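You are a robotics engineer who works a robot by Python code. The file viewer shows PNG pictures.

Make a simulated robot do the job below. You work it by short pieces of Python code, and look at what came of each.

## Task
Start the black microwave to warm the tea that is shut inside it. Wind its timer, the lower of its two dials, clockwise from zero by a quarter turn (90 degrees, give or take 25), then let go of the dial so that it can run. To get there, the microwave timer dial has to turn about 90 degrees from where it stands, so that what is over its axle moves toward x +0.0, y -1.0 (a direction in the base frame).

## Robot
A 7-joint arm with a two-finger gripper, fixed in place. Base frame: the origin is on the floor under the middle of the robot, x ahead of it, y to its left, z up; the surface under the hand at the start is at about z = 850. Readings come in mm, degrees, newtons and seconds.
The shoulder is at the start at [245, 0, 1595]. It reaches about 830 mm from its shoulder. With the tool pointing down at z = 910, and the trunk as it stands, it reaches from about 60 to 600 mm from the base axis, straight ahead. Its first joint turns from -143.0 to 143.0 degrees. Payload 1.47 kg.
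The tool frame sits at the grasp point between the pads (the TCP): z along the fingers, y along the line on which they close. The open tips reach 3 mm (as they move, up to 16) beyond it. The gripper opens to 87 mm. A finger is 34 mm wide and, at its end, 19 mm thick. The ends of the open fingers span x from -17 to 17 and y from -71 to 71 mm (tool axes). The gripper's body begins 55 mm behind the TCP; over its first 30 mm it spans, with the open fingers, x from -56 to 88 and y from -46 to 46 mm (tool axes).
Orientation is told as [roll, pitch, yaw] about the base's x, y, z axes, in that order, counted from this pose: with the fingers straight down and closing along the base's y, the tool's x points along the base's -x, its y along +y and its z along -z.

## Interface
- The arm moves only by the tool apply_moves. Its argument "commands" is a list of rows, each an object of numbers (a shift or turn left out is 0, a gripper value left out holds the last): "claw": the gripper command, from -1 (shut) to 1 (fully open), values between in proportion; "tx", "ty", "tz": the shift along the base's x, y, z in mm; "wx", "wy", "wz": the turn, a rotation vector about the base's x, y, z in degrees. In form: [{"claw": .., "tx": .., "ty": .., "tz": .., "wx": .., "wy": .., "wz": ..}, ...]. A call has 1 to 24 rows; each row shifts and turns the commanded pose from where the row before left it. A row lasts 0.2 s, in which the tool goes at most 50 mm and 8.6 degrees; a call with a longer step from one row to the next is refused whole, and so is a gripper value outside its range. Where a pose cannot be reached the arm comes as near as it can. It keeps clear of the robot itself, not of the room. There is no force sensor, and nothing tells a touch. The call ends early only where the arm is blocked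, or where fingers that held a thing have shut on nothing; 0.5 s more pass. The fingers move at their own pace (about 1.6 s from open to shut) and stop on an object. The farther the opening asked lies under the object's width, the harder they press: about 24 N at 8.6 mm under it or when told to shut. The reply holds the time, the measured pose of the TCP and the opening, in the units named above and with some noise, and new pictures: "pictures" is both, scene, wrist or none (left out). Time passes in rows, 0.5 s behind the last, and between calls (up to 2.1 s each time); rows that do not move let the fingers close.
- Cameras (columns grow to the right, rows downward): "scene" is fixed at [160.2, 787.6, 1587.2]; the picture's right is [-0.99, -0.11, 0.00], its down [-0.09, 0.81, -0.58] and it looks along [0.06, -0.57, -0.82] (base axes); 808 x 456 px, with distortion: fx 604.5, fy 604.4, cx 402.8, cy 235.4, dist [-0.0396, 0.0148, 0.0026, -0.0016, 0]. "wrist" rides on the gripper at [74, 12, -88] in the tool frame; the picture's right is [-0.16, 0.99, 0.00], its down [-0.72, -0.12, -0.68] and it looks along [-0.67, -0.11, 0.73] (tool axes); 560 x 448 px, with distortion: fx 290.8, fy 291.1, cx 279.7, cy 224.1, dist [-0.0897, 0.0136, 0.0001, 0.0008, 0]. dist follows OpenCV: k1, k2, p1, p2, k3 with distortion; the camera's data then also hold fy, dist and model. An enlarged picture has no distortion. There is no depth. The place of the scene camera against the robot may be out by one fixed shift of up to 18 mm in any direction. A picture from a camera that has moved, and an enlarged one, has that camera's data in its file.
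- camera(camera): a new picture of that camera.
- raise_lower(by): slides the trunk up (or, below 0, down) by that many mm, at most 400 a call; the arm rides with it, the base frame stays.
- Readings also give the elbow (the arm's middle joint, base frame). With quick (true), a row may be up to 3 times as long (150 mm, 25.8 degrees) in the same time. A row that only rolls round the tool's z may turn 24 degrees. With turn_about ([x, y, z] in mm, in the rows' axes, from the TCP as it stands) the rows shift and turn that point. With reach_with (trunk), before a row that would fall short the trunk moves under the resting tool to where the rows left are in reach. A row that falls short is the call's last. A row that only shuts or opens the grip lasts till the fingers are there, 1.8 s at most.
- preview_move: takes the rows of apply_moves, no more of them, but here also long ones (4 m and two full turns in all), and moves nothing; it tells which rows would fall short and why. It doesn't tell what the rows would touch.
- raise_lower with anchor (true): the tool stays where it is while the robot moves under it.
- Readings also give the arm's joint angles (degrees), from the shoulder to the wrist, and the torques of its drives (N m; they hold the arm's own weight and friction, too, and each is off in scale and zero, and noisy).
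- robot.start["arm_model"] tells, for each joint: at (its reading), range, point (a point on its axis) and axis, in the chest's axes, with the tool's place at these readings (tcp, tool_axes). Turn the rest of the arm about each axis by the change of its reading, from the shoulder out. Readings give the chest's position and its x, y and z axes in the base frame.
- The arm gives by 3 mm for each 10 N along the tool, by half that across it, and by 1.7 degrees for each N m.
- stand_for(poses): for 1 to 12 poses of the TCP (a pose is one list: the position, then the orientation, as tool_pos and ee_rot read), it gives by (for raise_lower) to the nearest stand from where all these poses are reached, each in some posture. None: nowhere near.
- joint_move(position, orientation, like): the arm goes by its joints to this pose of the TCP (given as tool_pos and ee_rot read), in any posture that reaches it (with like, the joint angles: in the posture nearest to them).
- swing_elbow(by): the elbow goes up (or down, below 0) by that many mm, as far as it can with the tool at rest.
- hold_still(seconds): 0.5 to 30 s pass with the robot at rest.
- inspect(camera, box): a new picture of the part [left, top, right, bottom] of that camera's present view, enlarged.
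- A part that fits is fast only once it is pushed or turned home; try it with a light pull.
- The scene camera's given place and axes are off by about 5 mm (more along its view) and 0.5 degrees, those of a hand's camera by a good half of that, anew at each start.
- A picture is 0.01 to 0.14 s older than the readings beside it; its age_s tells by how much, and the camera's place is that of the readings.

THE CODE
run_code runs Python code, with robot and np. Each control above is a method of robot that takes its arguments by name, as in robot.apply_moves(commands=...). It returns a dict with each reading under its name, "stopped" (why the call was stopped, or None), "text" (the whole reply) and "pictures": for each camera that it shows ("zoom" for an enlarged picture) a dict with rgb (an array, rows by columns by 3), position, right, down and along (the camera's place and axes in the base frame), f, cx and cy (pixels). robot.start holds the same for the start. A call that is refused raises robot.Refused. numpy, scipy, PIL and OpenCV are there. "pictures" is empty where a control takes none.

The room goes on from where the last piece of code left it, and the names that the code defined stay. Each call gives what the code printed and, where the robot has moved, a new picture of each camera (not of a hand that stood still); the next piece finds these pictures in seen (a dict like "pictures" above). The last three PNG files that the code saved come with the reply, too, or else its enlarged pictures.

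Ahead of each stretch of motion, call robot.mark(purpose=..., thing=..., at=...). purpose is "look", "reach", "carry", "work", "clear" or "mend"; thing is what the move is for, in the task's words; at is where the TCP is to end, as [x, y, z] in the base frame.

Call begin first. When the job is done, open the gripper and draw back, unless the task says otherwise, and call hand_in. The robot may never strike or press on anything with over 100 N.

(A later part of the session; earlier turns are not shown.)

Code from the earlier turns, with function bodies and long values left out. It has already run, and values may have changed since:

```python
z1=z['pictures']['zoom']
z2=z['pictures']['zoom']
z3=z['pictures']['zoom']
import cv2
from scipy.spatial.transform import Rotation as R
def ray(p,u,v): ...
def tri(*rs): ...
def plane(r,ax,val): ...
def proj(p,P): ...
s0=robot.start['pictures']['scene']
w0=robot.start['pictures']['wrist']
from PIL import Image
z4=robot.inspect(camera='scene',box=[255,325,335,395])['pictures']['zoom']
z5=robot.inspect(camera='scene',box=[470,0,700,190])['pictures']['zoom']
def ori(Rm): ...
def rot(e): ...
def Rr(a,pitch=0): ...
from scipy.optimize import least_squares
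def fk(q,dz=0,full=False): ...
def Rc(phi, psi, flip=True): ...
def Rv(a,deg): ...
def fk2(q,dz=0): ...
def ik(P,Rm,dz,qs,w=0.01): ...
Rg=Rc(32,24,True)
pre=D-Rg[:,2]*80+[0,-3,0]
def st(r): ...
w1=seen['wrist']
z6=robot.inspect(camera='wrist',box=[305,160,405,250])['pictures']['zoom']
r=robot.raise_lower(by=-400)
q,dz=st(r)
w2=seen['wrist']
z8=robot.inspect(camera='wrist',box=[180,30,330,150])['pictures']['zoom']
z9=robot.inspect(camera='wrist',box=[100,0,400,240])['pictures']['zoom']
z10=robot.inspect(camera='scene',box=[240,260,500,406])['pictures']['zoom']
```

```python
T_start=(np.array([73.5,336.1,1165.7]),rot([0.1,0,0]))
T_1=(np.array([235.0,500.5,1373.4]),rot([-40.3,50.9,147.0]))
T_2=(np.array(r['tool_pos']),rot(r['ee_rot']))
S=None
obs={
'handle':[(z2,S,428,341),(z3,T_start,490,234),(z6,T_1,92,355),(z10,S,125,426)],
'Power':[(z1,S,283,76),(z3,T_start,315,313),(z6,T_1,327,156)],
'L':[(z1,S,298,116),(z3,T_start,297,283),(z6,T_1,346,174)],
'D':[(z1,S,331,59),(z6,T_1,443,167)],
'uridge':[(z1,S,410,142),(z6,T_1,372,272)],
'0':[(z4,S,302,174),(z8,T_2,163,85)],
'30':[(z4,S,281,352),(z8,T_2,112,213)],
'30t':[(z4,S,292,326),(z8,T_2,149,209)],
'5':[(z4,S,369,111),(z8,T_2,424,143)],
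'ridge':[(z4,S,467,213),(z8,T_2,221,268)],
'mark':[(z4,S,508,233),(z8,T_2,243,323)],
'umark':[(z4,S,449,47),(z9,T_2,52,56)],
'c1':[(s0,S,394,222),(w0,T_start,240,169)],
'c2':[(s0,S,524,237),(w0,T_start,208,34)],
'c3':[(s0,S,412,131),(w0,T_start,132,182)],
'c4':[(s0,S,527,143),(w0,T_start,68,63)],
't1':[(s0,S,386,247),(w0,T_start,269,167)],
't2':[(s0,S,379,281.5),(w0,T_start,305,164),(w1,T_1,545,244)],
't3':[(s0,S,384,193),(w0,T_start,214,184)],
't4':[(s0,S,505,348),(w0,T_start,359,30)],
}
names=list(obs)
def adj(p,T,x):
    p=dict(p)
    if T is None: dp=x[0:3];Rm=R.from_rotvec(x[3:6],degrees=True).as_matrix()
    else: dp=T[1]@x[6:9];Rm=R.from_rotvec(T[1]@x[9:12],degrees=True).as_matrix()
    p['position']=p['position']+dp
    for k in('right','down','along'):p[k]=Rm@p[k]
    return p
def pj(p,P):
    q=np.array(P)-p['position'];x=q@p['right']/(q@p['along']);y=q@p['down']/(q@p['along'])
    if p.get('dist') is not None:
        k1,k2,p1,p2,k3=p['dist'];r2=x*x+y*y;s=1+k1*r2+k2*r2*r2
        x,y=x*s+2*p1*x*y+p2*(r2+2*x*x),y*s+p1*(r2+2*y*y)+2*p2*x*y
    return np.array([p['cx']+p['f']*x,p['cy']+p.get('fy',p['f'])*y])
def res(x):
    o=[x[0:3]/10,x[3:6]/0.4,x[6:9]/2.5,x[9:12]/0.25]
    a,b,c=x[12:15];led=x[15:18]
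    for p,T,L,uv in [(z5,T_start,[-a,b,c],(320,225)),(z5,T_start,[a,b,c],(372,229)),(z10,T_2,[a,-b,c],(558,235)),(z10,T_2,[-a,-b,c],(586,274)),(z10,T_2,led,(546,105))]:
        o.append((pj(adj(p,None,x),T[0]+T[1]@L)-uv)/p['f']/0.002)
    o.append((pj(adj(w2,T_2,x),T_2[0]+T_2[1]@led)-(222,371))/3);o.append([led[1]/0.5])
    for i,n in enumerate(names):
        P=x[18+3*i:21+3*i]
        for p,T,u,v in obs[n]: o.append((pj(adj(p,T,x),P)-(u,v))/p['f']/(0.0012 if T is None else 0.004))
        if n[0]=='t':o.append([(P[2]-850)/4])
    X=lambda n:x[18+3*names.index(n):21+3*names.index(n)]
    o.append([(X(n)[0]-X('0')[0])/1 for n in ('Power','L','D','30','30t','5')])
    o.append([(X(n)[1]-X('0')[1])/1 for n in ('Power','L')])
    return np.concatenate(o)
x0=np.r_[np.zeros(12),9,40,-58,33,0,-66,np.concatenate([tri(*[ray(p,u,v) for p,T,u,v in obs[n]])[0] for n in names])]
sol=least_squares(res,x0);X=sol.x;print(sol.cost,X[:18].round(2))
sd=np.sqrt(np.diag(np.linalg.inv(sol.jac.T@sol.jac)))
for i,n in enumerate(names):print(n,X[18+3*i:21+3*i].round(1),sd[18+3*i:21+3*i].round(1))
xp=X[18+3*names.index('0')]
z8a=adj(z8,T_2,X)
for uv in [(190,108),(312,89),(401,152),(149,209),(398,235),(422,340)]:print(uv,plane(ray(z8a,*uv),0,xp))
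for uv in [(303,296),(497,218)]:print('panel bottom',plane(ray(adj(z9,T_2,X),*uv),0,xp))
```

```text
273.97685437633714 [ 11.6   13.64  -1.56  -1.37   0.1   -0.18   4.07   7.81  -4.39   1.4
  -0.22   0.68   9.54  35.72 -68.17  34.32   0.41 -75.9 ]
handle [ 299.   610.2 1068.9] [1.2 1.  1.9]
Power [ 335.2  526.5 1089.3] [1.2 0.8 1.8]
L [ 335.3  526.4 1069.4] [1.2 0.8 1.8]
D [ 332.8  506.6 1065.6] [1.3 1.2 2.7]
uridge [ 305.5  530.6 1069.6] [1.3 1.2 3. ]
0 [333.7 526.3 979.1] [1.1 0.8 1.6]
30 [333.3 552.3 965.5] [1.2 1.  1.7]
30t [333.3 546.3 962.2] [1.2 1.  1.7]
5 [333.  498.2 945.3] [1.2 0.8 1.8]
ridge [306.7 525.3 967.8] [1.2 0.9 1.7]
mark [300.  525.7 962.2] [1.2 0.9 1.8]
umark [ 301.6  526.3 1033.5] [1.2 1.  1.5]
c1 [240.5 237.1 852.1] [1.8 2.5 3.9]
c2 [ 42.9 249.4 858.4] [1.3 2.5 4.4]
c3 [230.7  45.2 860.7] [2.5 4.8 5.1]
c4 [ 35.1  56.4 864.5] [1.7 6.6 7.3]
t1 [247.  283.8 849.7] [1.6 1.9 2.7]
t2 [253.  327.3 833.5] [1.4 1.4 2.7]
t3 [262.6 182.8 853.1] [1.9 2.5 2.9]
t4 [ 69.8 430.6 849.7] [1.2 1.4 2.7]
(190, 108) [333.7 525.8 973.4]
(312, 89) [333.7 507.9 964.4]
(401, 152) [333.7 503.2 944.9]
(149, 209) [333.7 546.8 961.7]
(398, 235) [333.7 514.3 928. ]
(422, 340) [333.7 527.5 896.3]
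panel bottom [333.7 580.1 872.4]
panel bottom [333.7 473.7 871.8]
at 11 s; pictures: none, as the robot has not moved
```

```python
obs['t2']=obs['t2'][:2]
sol=least_squares(res,x0,loss='soft_l1');X=sol.x;print(sol.cost,X[:18].round(2))
f=res(X);print(f[:25].round(1));k=25
for i,n in enumerate(names):
    m=2*len(obs[n])+(n[0]=='t');print(n,X[18+3*i:21+3*i].round(1),f[k:k+m].round(1));k+=m
print(f[k:].round(1))
for p,T in [(w0,T_start),(z3,T_start),(w1,T_1),(z6,T_1),(z8,T_2)]:
    print((T[1].T@(p['position']-T[0])).round(1),(T[1].T@p['along']).round(3))
```

```text
4.269658396531581 [ 5.870e+00 -1.870e+00  3.830e+00  1.900e-01 -2.400e-01  1.400e-01
  5.700e-01  4.510e+00 -2.100e+00  8.000e-02 -9.000e-02  4.000e-02
  9.420e+00  3.750e+01 -6.869e+01  3.474e+01 -1.000e-01 -7.485e+01]
[ 0.6 -0.2  0.4  0.5 -0.6  0.3  0.2  1.8 -0.8  0.3 -0.4  0.2  0.3 -0.1
  0.2 -0.2 -0.1  0.  -0.3  0.3  0.  -0.2  0.1 -0.  -0.2]
handle [ 296.6  610.3 1072.9] [ 0.1 -0.3  0.1 -0.1  0.1  0.  -0.2  0.3]
Power [ 333.8  526.4 1090.8] [ 0.1  0.3 -0.2  0.4 -0.1 -0.1]
L [ 334.   526.6 1070.8] [-0.  -0.2  0.2 -0.4 -0.1  0.1]
D [ 333.8  502.3 1056.9] [-0.   0.   0.  -0.1]
uridge [ 306.5  526.1 1060.7] [-0.  -0.   0.   0.1]
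0 [333.9 526.6 974.8] [-0.1 -0.2  0.   0.1]
30 [333.9 552.7 960.5] [-0.1 -0.1 -0.   0.2]
30t [334.  546.7 957.2] [-0.  -0.1 -0.   0.1]
5 [333.8 499.  940.3] [-0.  0.  0. -0.]
ridge [307.1 526.  963.5] [-0. -0. -0.  0.]
mark [300.5 526.5 957.8] [-0. -0. -0.  0.]
umark [ 300.4  526.5 1029.8] [ 0.2  0.3  0.  -0.2]
c1 [241.8 247.2 850.1] [-0.  -0.1  0.1 -0.1]
c2 [ 45.9 256.4 853.2] [-0.2 -0.2  0.1 -0.4]
c3 [233.   58.6 855.5] [ 0.1  0.3 -0.3  0.4]
c4 [ 39.7  64.8 855.5] [-0.2 -0.3  0.2 -0.4]
t1 [247.9 293.7 849.2] [ 0.2  0.2 -0.2  0.7 -0.2]
t2 [250.7 352.7 848.7] [ 0.1 -0.1  0.2  0.1 -0.3]
t3 [263.6 194.6 851.4] [ 0.1  0.5 -0.7  0.5  0.3]
t4 [ 71.3 437.2 850.1] [-0.1 -0.1  0.  -0.2  0. ]
[-0.1  0.1 -0.1  0.1  0.1 -0.1 -0.2  0. ]
[ 73.1  11.8 -88.1] [-0.672 -0.109  0.732]
[ 73.1  11.8 -88.1] [-0.672 -0.109  0.732]
[ 72.4  10.9 -87.6] [-0.673 -0.108  0.732]
[ 72.4  10.9 -87.6] [-0.673 -0.108  0.732]
[ 74.3  10.  -87.7] [-0.671 -0.11   0.733]
at 11 s; pictures: none, as the robot has not moved
```

```python
z8a=adj(z8,T_2,X);z4a=adj(z4,None,X)
ims=[]
for p in (z8a,z4a):
    im=p['rgb'].copy()
    for xx,rr in ((333.5,19.5),(312,18.5)):
        for a in range(0,360,6):
            u=pj(p,[xx,526.4+rr*np.sin(np.radians(a)),945+rr*np.cos(np.radians(a))]);cv2.circle(im,tuple(int(round(t)) for t in u),1,(255,0,0),-1)
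    ims.append(im[:445])
Image.fromarray(np.hstack(ims)).save('ov.png')
w2a=adj(w2,T_2,X)
def toolray(p,T,u,v):
    o,d=ray(p,u,v);return T[1].T@(o-T[0]),T[1].T@d
for uv in [(133,197),(192,290),(425,158),(340,281),(95,212),(472,165)]:print(uv,plane(toolray(w2a,T_2,*uv),0,16))
z10a=adj(z10,None,X)
for uv in [(350,345),(415,418)]:print('tip',plane(toolray(z10a,T_2,*uv),1,-62))
for uv in [(641,325),(729,297),(616,285)]:print('box',plane(toolray(z10a,T_2,*uv),1,-18))
z11=robot.inspect(camera='scene',box=[340,170,620,400])['pictures']['zoom']
Image.fromarray(z11['rgb']).save('arm.png')
```

```text
(133, 197) [ 16.  -54.5   0. ]
(192, 290) [ 16.  -18.2 -47. ]
(425, 158) [16. 57. -0.]
(340, 281) [ 16.   19.6 -48.2]
(95, 212) [ 16.  -68.7  -6.4]
(472, 165) [16.  70.1 -7.5]
tip [ 14.6 -62.    4.3]
tip [-22.5 -62.    1.6]
box [-52.1 -18.  -66.4]
box [ -53.3  -18.  -100. ]
box [-32.3 -18.  -67.1]
at 11 s; pictures: ov.png, arm.png
```

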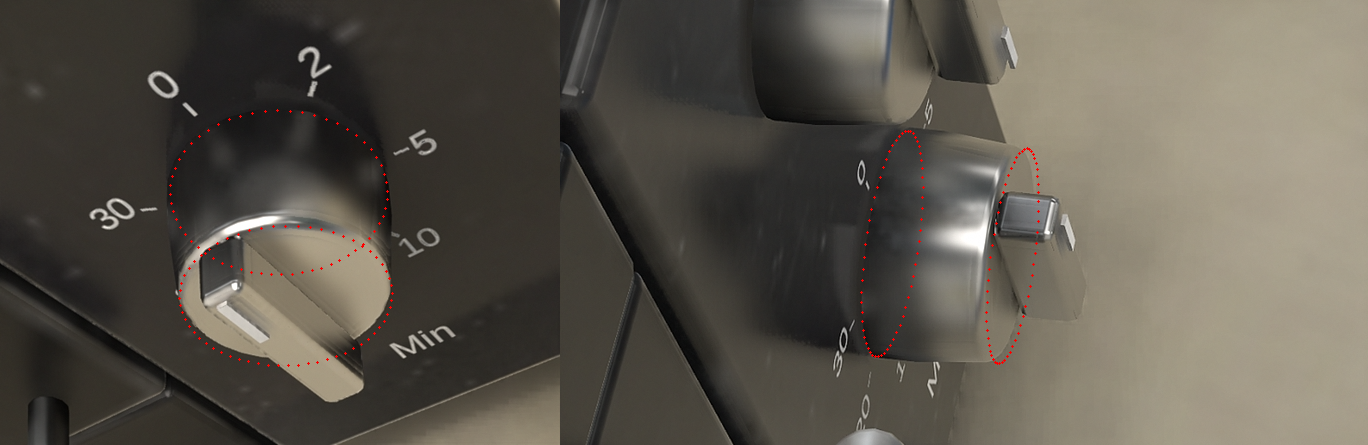

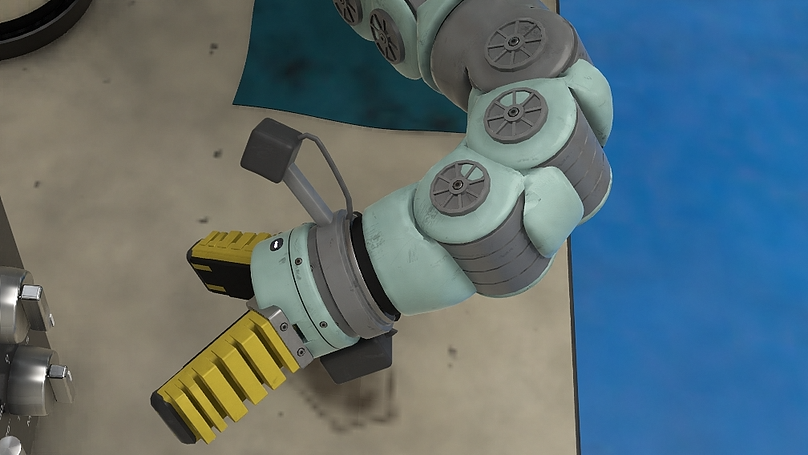

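```python
Cr=np.array([315,526.5,945.])   # centre of the dial's front rim
off=np.array([4,0,6.5])         # where it is to sit in the tool frame
def pose(phi,psi,C=None):
    Rm=Rc(phi,psi,True);return (Cr if C is None else C)-Rm@off,Rm
def rows(cur,poses,claw=None):
    out=[]
    for P,Rm in poses:
        d=P-cur[0];w=R.from_matrix(Rm@cur[1].T).as_rotvec(degrees=True)
        c=dict(zip(['tx','ty','tz','wx','wy','wz'],[round(float(v),3) for v in np.r_[d,w]]))
        if claw is not None:c['claw']=claw
        out.append(c);cur=(P,Rm)
    return out
def lerp(a,b,ts):
    w=R.from_matrix(b[1]@a[1].T).as_rotvec()
    return [(a[0]+(b[0]-a[0])*t,R.from_rotvec(w*t).as_matrix()@a[1]) for t in ts]
for ph0,ps0,ph1 in [(32,18,20),(32,20,18),(32,22,20),(34,20,22),(30,22,16)]:
    G=pose(ph0,ps0)
    path=lerp(T_2,G,[.25,.5,.75,1])+[pose(ph0+(ph1-ph0)*min(1,t*1.5),ps0+90*t) for t in np.linspace(0,1,13)[1:]]
    print(ph0,ps0,ph1,robot.preview_move(commands=rows(T_2,path))['text'])
    qq=q.copy();o=[]
    for P,Rm in path:
        qq,e=ik(P,Rm,dz,qq);o.append((round(float(e)),int(fk2(qq,dz)[2][:-1,2].min())))
    print('   ',o,qq.round())
```

```text
32 18 20 every row is in reach
    [(0, 1026), (0, 1019), (0, 1013), (0, 1006), (0, 1000), (0, 992), (0, 978), (0, 967), (0, 958), (0, 953), (0, 951), (0, 950), (0, 945), (0, 941), (0, 933), (0, 925)] [-106.   23.   -3.    3.  -98.  -31.   26.]
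32 20 18 would fall short: row 16 (row 16: the arm can't take that pose from this posture; short by 2.0 mm and 4.0 degrees; the last pose is in reach with the trunk moved by -50.0 mm; with reach_with the robot looks for a place from which the rows are in reach)
    [(0, 1026), (0, 1019), (0, 1012), (0, 1006), (0, 999), (0, 990), (0, 977), (0, 967), (0, 960), (0, 958), (0, 956), (0, 951), (0, 946), (0, 940), (0, 933), (2, 926)] [-106.   26.   -3.   -2.  -95.  -32.   38.]
32 22 20 every row is in reach
    [(0, 1025), (0, 1019), (0, 1012), (0, 1005), (0, 998), (0, 984), (0, 971), (0, 961), (0, 954), (0, 949), (0, 948), (0, 948), (0, 944), (0, 936), (0, 929), (0, 922)] [-105.   24.   -4.    1.  -98.  -32.   34.]
34 20 22 every row is in reach
    [(0, 1025), (0, 1021), (0, 1015), (0, 1009), (0, 1002), (0, 985), (0, 971), (0, 960), (0, 951), (0, 945), (0, 942), (0, 941), (0, 935), (0, 931), (0, 927), (0, 919)] [-104.   22.   -4.    4. -101.  -31.   25.]
30 22 16 would fall short: row 14, 15, 16 (row 14: the arm can't take that pose from this posture; short by 1.0 mm and 4.0 degrees; the last pose is in reach with the trunk moved by -50.0 mm; with reach_with the robot looks for a place from which the rows are in reach)
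    [(0, 1025), (0, 1017), (0, 1009), (0, 1001), (0, 995), (0, 988), (0, 978), (0, 970), (0, 966), (0, 960), (0, 954), (0, 949), (0, 945), (1, 939), (4, 934), (7, 929)] [-106.   27.   -3.   -2.  -94.  -33.   40.]
at 11 s; pictures: scene, wrist
```

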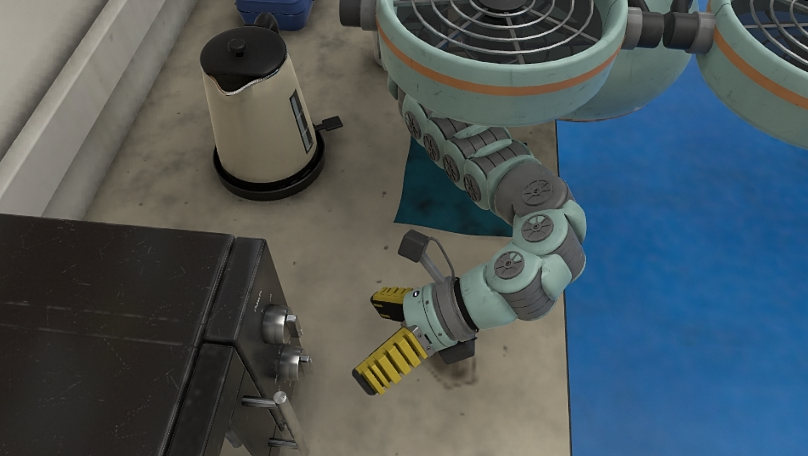

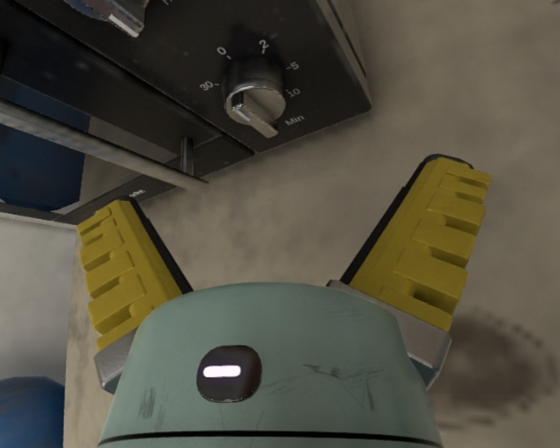

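```python
off=np.array([4,0,7.5])
G=pose(32,19)
cur=((pre+T_2[0])/2,Rg)
ts=[.05,.14,.27,.42,.57,.71,.83,.92,.975,1]
robot.mark(purpose='reach',thing='microwave timer dial',at=G[0].round().tolist())
r=robot.apply_moves(commands=rows(cur,lerp(cur,G,ts),claw=0.1));print(r['text']);print(G[0],ori(G[1]));q,dz=st(r)
T_3=(np.array(r['tool_pos']),rot(r['ee_rot']))
z12=robot.inspect(camera='scene',box=[240,310,400,400])['pictures']['zoom']
z13=robot.inspect(camera='wrist',box=[160,100,400,292])['pictures']['zoom']
```

```text
time: 13.5
tool_pos: [307.7, 527.6, 943.4]
ee_rot: [-33.4, 53.4, 152.1]
opening: 49.5
joint angles: [-95.9, 29.4, -8.0, 2.5, -61.6, -34.3, -69.8]
joint torques: [-0.25, 14.26, -0.16, 2.56, -2.01, 0.04, -0.09]
elbow: [155.8, 329.2, 1044.9]
joints allow a turn about the tool's z of: [240.0, -110.0]
trunk travel left (down, up): [-485.0, 755.0]
chest position: [0.8, -0.7, 1108.6]
chest axes: [[1.0, 0.0, 0.0], [0.0, 1.0, -0.0001], [0.0, 0.0001, 1.0]]
[306.51996222 526.31045354 945.5504829 ] [-33.01, 53.31, 152.48]
model [306.5 527.  944.1] dz -401.6 link z [1194.0, 1109.0, 1068.0, 1043.0, 1042.0, 1040.0, 1039.0, 1040.0, 1042.0, 1047.0, 1054.0, 1061.0, 1053.0, 1035.0, 1005.0, 944.0]
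at 14 s; pictures: scene, wrist, 133_zoom.png, 134_zoom.png
```

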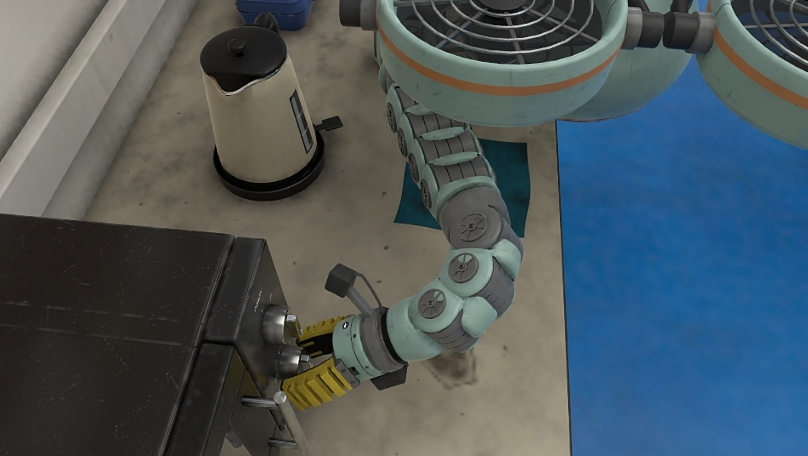

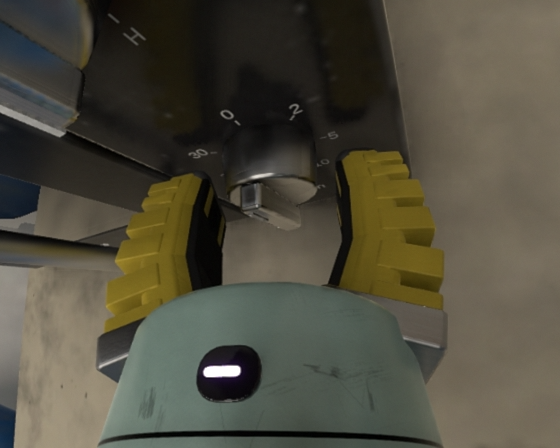

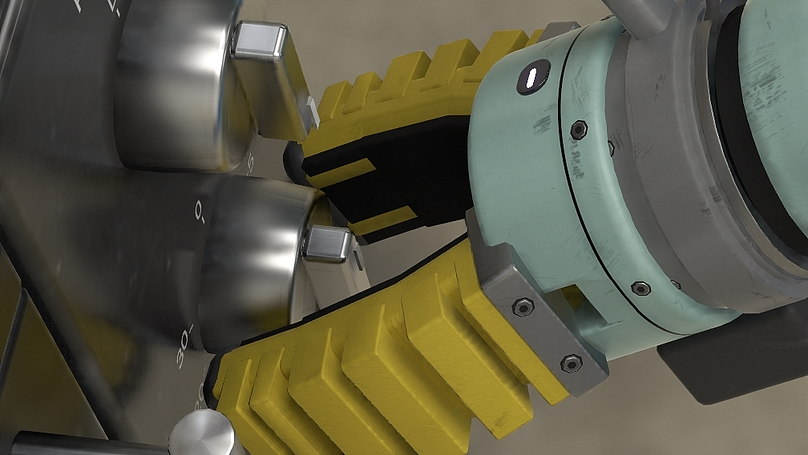

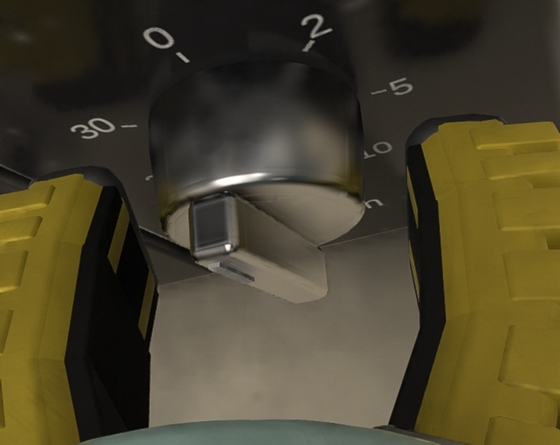

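```python
obs['0'].append((z13,T_3,159,37));obs['30'].append((z13,T_3,92,128));obs['30t'].append((z13,T_3,129,126));obs['5'].append((z13,T_3,400,87));obs['ridge'].append((z13,T_3,212,224));obs['mark'].append((z13,T_3,236,273))
sol=least_squares(res,X,loss='soft_l1');X=sol.x;print(sol.cost,X[:12].round(2))
f=res(X);k=25
for i,n in enumerate(names):
    m=2*len(obs[n])+(n[0]=='t')
    if n in('0','30','30t','5','ridge','mark'):print(n,X[18+3*i:21+3*i].round(1),f[k:k+m].round(1))
    k+=m
z13a=adj(z13,T_3,X);z12a=adj(z12,None,X)
for n,uv in [('L knee',(86,362)),('R knee',(424,322)),('L knee out',(66,360)),('R knee out',(444,319)),('L tip',(102,186)),('R tip',(423,144))]:print(n,plane(toolray(z13a,T_3,*uv),0,15.5))
print('rim centre in tool',T_3[1].T@(Cr-T_3[0]))
im=z13['rgb'].copy()
for xx,rr in ((334,20),(315,20)):
    for a in range(0,360,6):
        u=pj(z13a,[xx,526.5+rr*np.sin(np.radians(a)),945+rr*np.cos(np.radians(a))]);cv2.circle(im,tuple(int(round(t)) for t in u),1,(255,0,0),-1)
Image.fromarray(im).save('ov.png')
print('R tip',tri(ray(z13a,423,144),ray(z12a,303,157)))
```

```text
5.829637202846969 [ 6.33 -3.17  4.54  0.29 -0.22  0.08  0.61  4.23 -2.63 -0.03 -0.04  0.1 ]
0 [333.8 526.2 975. ] [-0.1 -0.3  0.4  0.  -0.3  0.1]
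30 [333.9 552.4 960.6] [-0.  -0.2  0.2  0.2 -0.2 -0. ]
30t [333.9 546.4 957.3] [ 0.  -0.1  0.3  0.2 -0.2 -0. ]
5 [333.6 499.  940.7] [-0.1  0.2 -0.3  0.   0.3 -0.1]
ridge [307.1 525.8 963.7] [-0.2 -0.   0.2 -0.2 -0.1  0.2]
mark [300.7 526.  957.4] [-0.2 -0.1  1.2 -0.2 -0.6  0.2]
L knee [ 15.5 -19.9 -35.7]
R knee [ 15.5  23.5 -35.2]
L knee out [ 15.5 -22.8 -35. ]
R knee out [ 15.5  25.9 -35.1]
L tip [ 15.5 -26.4   6. ]
R tip [15.5 29.7  5.1]
rim centre in tool [5.43793678 0.51332458 5.21779086]
R tip (array([321.6, 496.5, 941.2]), [0.2, 0.2])
at 14 s; pictures: ov.png
```

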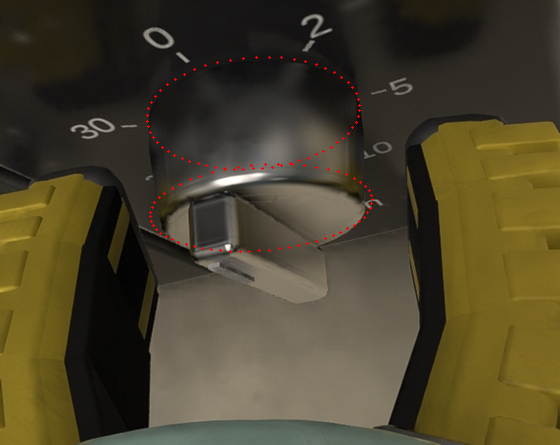

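```python
Cr=np.array([315,526.8,945.2])
off=np.array([6,0,4.0])
G2=pose(32,19)
robot.mark(purpose='reach',thing='microwave timer dial',at=G2[0].round().tolist())
r=robot.apply_moves(commands=rows(G,[G2],claw=-0.45)+[dict(claw=-0.45),{}]);print(r['text']);print(G2[0],ori(G2[1]));q,dz=st(r)
T_4=(np.array(r['tool_pos']),rot(r['ee_rot']));print(T_4[1].T@(Cr-T_4[0]))
z14=robot.inspect(camera='scene',box=[240,310,400,400])['pictures']['zoom']
z15=robot.inspect(camera='wrist',box=[160,100,400,292])['pictures']['zoom']
```

```text
time: 14.5
tool_pos: [307.1, 528.2, 942.6]
ee_rot: [-32.8, 53.4, 152.6]
opening: 32.7
joint angles: [-97.0, 30.1, -7.1, 1.3, -60.4, -33.7, -68.0]
joint torques: [-0.18, 12.24, 1.6, 1.44, -1.81, 0.31, -0.06]
elbow: [155.5, 330.0, 1051.3]
joints allow a turn about the tool's z of: [240.0, -110.0]
trunk travel left (down, up): [-485.0, 755.0]
chest position: [0.5, -0.6, 1108.6]
chest axes: [[1.0, 0.0, -0.0003], [0.0, 1.0, 0.0], [0.0003, 0.0, 1.0]]
[308.42829203 527.76648537 942.39312266] [-33.01, 53.31, 152.48]
model [306.6 528.5 941.6] dz -401.6 link z [1194.0, 1109.0, 1068.0, 1045.0, 1045.0, 1045.0, 1045.0, 1047.0, 1049.0, 1052.0, 1057.0, 1061.0, 1052.0, 1033.0, 1003.0, 942.0]
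[6.65322819 0.47950011 5.16087534]
at 14 s; pictures: scene, wrist, 137_zoom.png, 138_zoom.png
```

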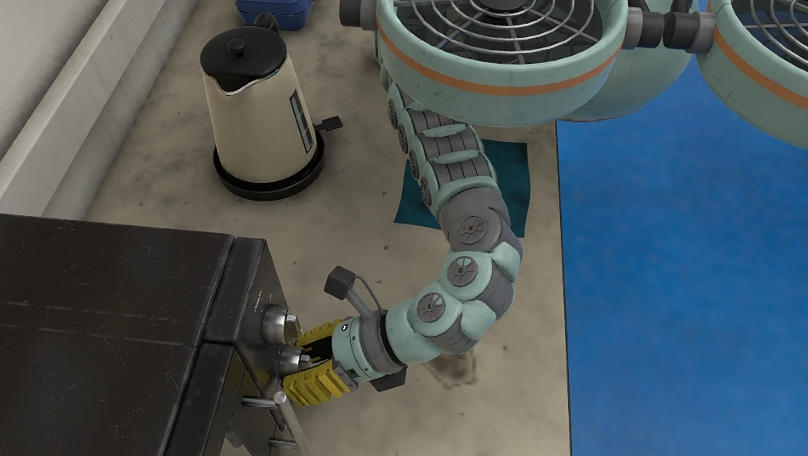

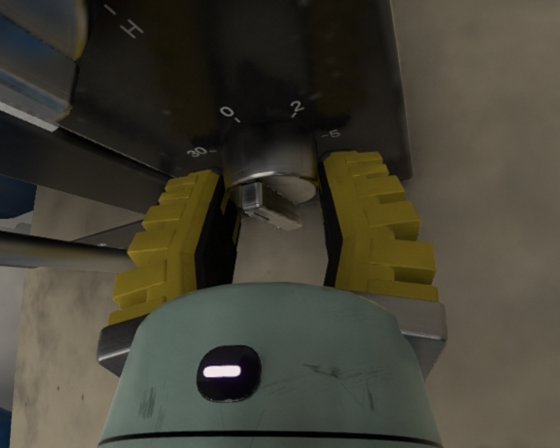

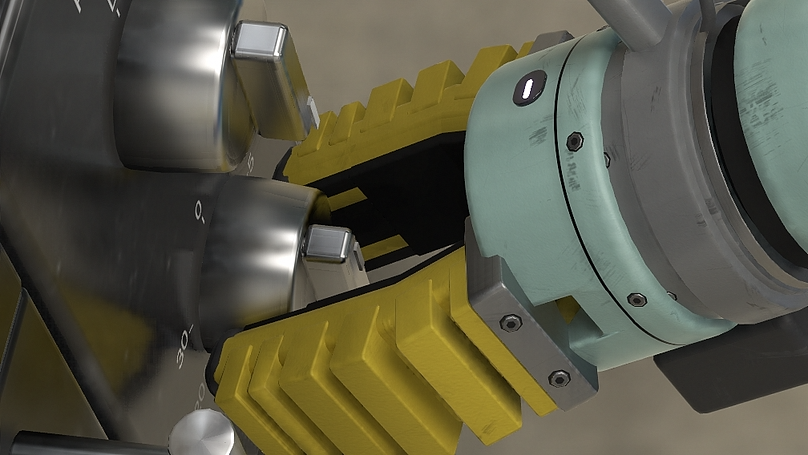

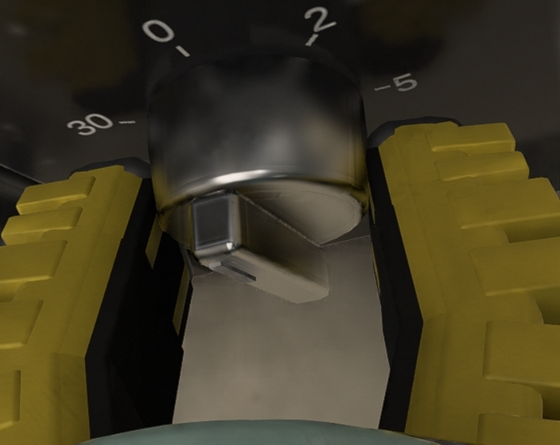

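```python
n=18
tt=np.linspace(0,1,n+1)[1:];ss=0.5*tt+0.5*(1-np.cos(np.pi*tt))/2
path=[pose(32-11*min(1,s*1.2),19+91*s) for s in ss]
lows=[]
for s in range(25):
    qs=np.array([-105,23,-3,3,-98,-31,26.])+np.random.randn(7)*[15,8,15,10,10,3,10]
    qq,e=ik(*path[-1],dz,qs)
    if e<1.5:lows.append(int(fk2(qq,dz)[2][:-1,2].min()))
print(sorted(lows))
cm=rows(G2,path,claw=-0.5)
pv=robot.preview_move(commands=cm)['text'];print(pv)
if min(lows)>905 and pv.startswith('every'):
    robot.mark(purpose='work',thing='microwave timer dial',at=path[-1][0].round().tolist())
    r=robot.apply_moves(commands=cm);print(r['text']);print(path[-1][0],ori(path[-1][1]));q,dz=st(r)
    T_5=(np.array(r['tool_pos']),rot(r['ee_rot']));print(T_5[1].T@(Cr-T_5[0]))
    z16=robot.inspect(camera='scene',box=[240,310,400,400])['pictures']['zoom']
    z17=robot.inspect(camera='wrist',box=[160,100,400,292])['pictures']['zoom']
```

```text
[923, 923, 923, 923, 923, 923, 923, 923, 923, 924, 924, 924, 924, 924, 924, 924, 924, 924, 924, 924, 924, 924, 924, 924, 924]
every row is in reach
time: 18.4
tool_pos: [308.9, 533.1, 949.5]
ee_rot: [-97.5, -18.7, 112.8]
opening: 31.3
joint angles: [-108.3, 23.0, -1.4, 2.8, -97.8, -30.7, 28.6]
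joint torques: [0.88, 5.04, 1.74, -1.07, -0.87, -2.23, 0.02]
elbow: [135.4, 299.4, 946.0]
joints allow a turn about the tool's z of: [140.0, -40.0]
trunk travel left (down, up): [-485.0, 755.0]
chest position: [-0.4, 0.7, 1109.9]
chest axes: [[1.0, 0.0, -0.0001], [0.0, 1.0, 0.001], [0.0001, -0.001, 1.0]]
[309.1154706  530.71664896 946.62554364] [-97.43, -18.62, 112.22]
model [308.2 531.7 949.4] dz -400.3 link z [1195.0, 1110.0, 1067.0, 1034.0, 1017.0, 1000.0, 983.0, 969.0, 956.0, 946.0, 938.0, 930.0, 926.0, 927.0, 934.0, 949.0]
[9.1188432  1.85599375 2.96512832]
at 20 s; pictures: scene, wrist, 142_zoom.png, 143_zoom.png
```

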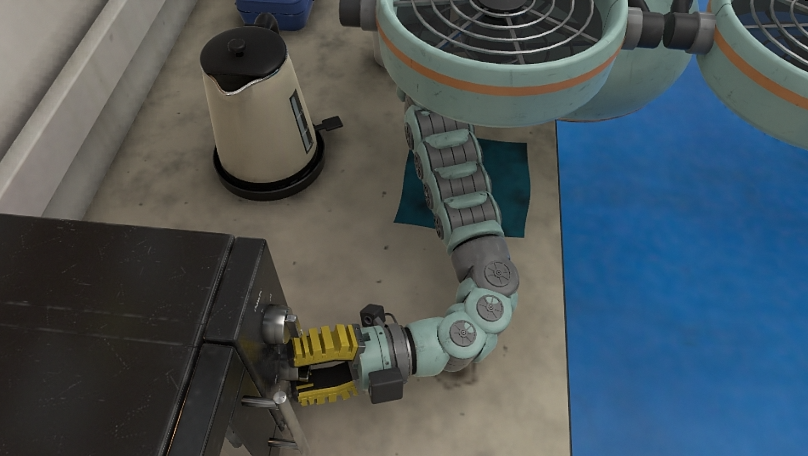

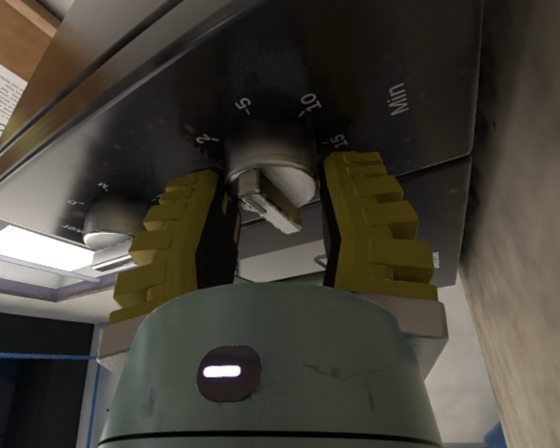

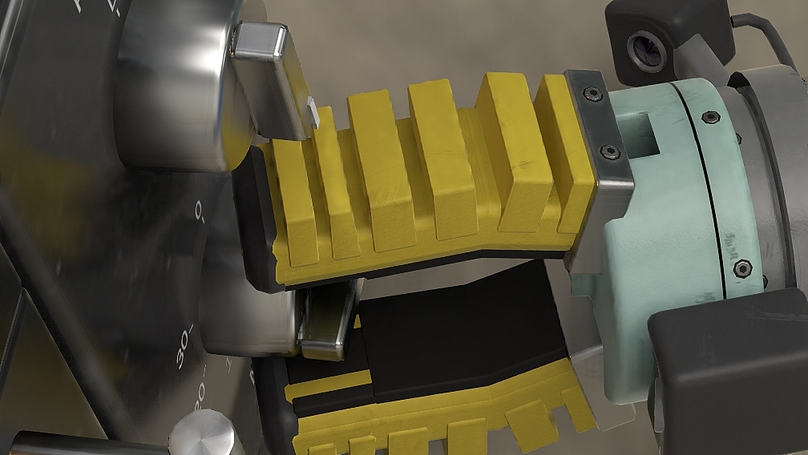

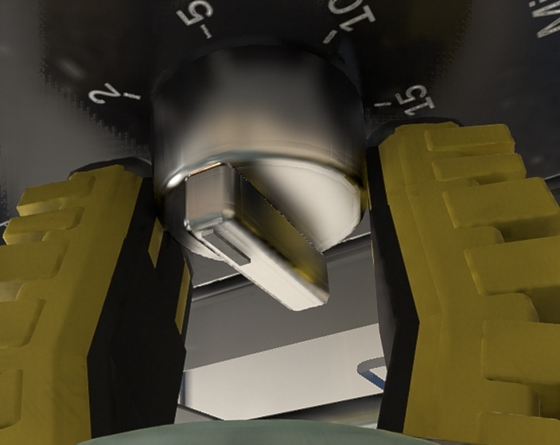

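```python
z17a=adj(z17,T_5,X)
def ang(p,a,b,x):
    A=plane(ray(p,*a),0,x);B=plane(ray(p,*b),0,x);d=A-B
    return A,B,np.degrees(np.arctan2(-d[1],d[2])).round(1)
print(ang(z17a,(231,217),(328,299),302.5),ang(z17a,(190,232),(295,309),302.5))
E=path[-1]
O1=(E[0]+[-35,-12,0],E[1]);O2=(E[0]+[-105,-55,40],E[1])
out1=[dict(claw=0.15),{}]+rows(E,lerp(E,O1,[.2,.55,1]),claw=0.15)
o2=rows(O1,lerp(O1,O2,[.22,.47,.72,.9,1]),claw=1);o2[0]['claw']=0.15
print(robot.preview_move(commands=out1+o2)['text'])
```

```text
(array([302.5, 512.2, 941.5]), array([302.5, 546.4, 941.8]), np.float64(90.5)) (array([302.5, 512.3, 948.8]), array([302.5, 546.7, 949. ]), np.float64(90.3))
every row is in reach
at 23 s; pictures: scene, wrist
```

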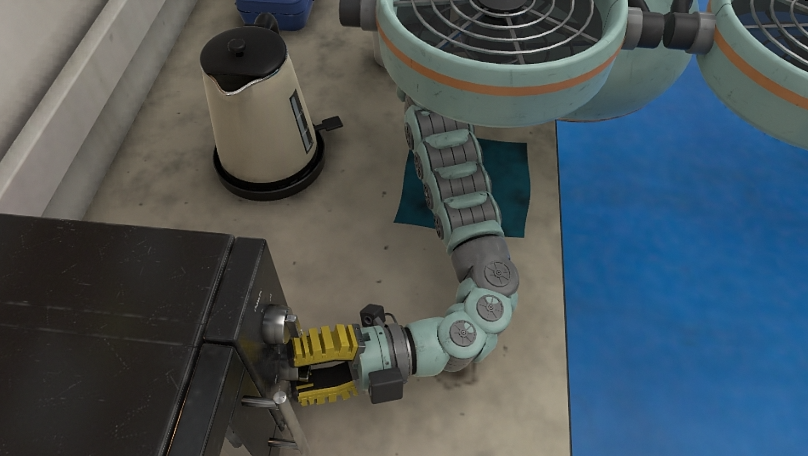

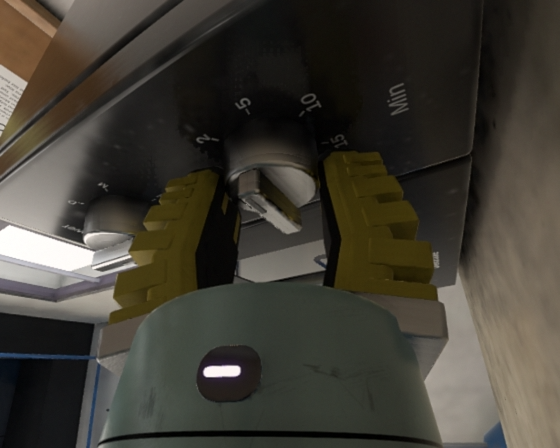

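```python
O2=(E[0]+[-105,-47,40],E[1])
o2=rows(O1,lerp(O1,O2,[.22,.47,.72,.9,1]),claw=1);o2[0]['claw']=0.15
robot.mark(purpose='clear',thing='microwave timer dial',at=O2[0].round().tolist())
r=robot.apply_moves(commands=out1+o2);print(r['text']);q,dz=st(r)
T_6=(np.array(r['tool_pos']),rot(r['ee_rot']))
z18=robot.inspect(camera='scene',box=[230,280,350,400])['pictures']['zoom']
w=robot.camera(camera='wrist')['pictures']['wrist'];u=proj(adj(w,T_6,X),Cr)
z19=robot.inspect(camera='wrist',box=[max(0,int(u[0]-80)),max(0,int(u[1]-64)),int(u[0]+80),int(u[1]+64)])['pictures']['zoom']
```

```text
time: 26.8
tool_pos: [205.6, 485.2, 986.6]
ee_rot: [-97.4, -18.7, 112.3]
opening: 87.1
joint angles: [-113.0, 22.1, -8.2, 6.0, -104.3, -35.9, 15.2]
joint torques: [-0.83, 13.41, 0.3, 2.39, -2.09, 0.07, -0.02]
elbow: [73.2, 260.6, 949.7]
joints allow a turn about the tool's z of: [150.0, -220.0]
trunk travel left (down, up): [-485.0, 755.0]
chest position: [-0.4, -0.7, 1108.8]
chest axes: [[1.0, 0.0, -0.0001], [0.0, 1.0, 0.0], [0.0001, 0.0, 1.0]]
model [205.3 484.  984.7] dz -401.4 link z [1194.0, 1109.0, 1065.0, 1032.0, 1013.0, 994.0, 976.0, 962.0, 954.0, 950.0, 951.0, 952.0, 956.0, 962.0, 970.0, 985.0]
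at 29 s; pictures: scene, wrist, 148_zoom.png, 150_zoom.png
```

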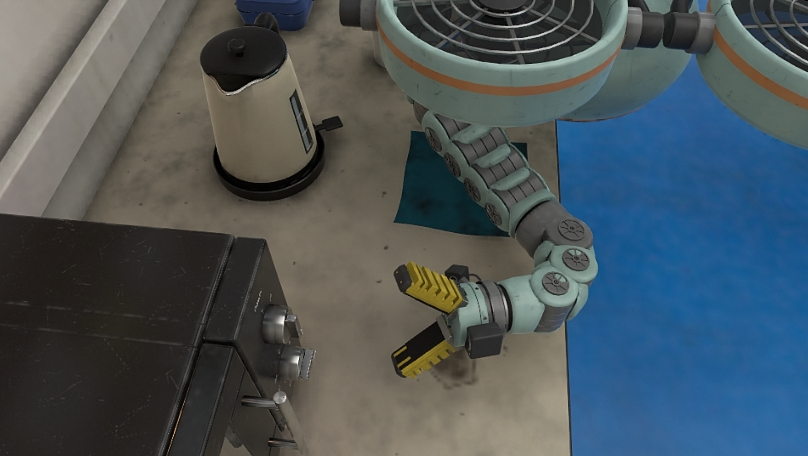

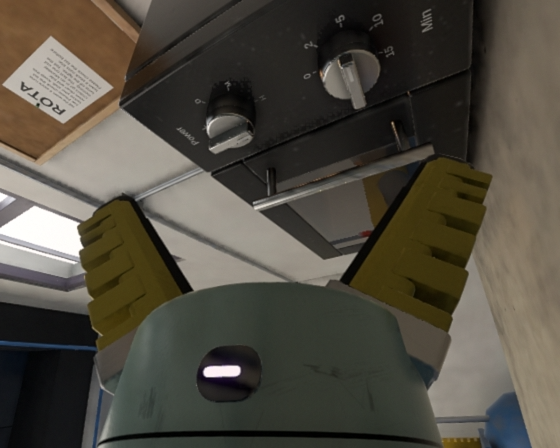

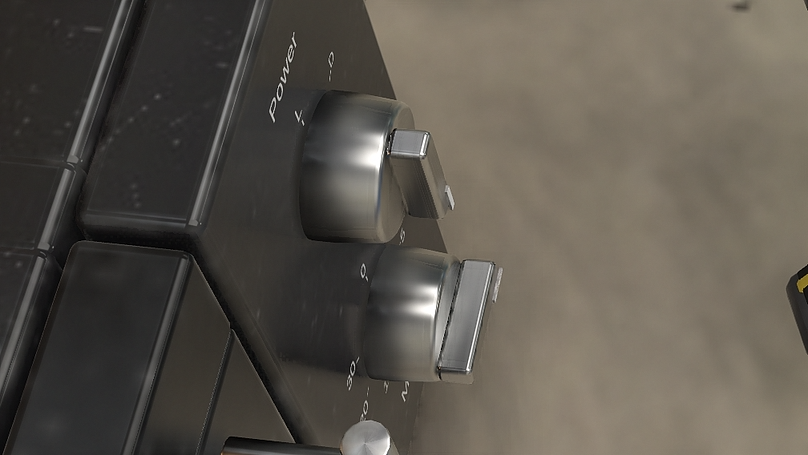

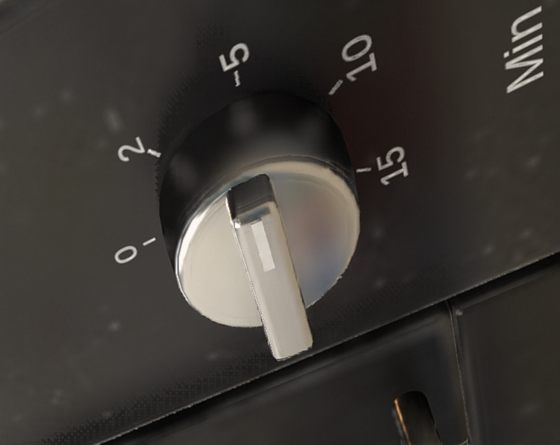

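```python
print(ang(adj(z19,T_6,X),(256,216),(295,353),302.5))
print(ang(adj(z18,None,X),(493,264),(468,371),303))
```

```text
(array([302.5, 511.4, 945.6]), array([302.5, 546.9, 947.4]), np.float64(92.9))
(array([303. , 507.2, 945. ]), array([303. , 543.1, 948.9]), np.float64(96.2))
at 29 s; pictures: none, as the robot has not moved
```

Request:
hand_in()

```text
Handed in.
```

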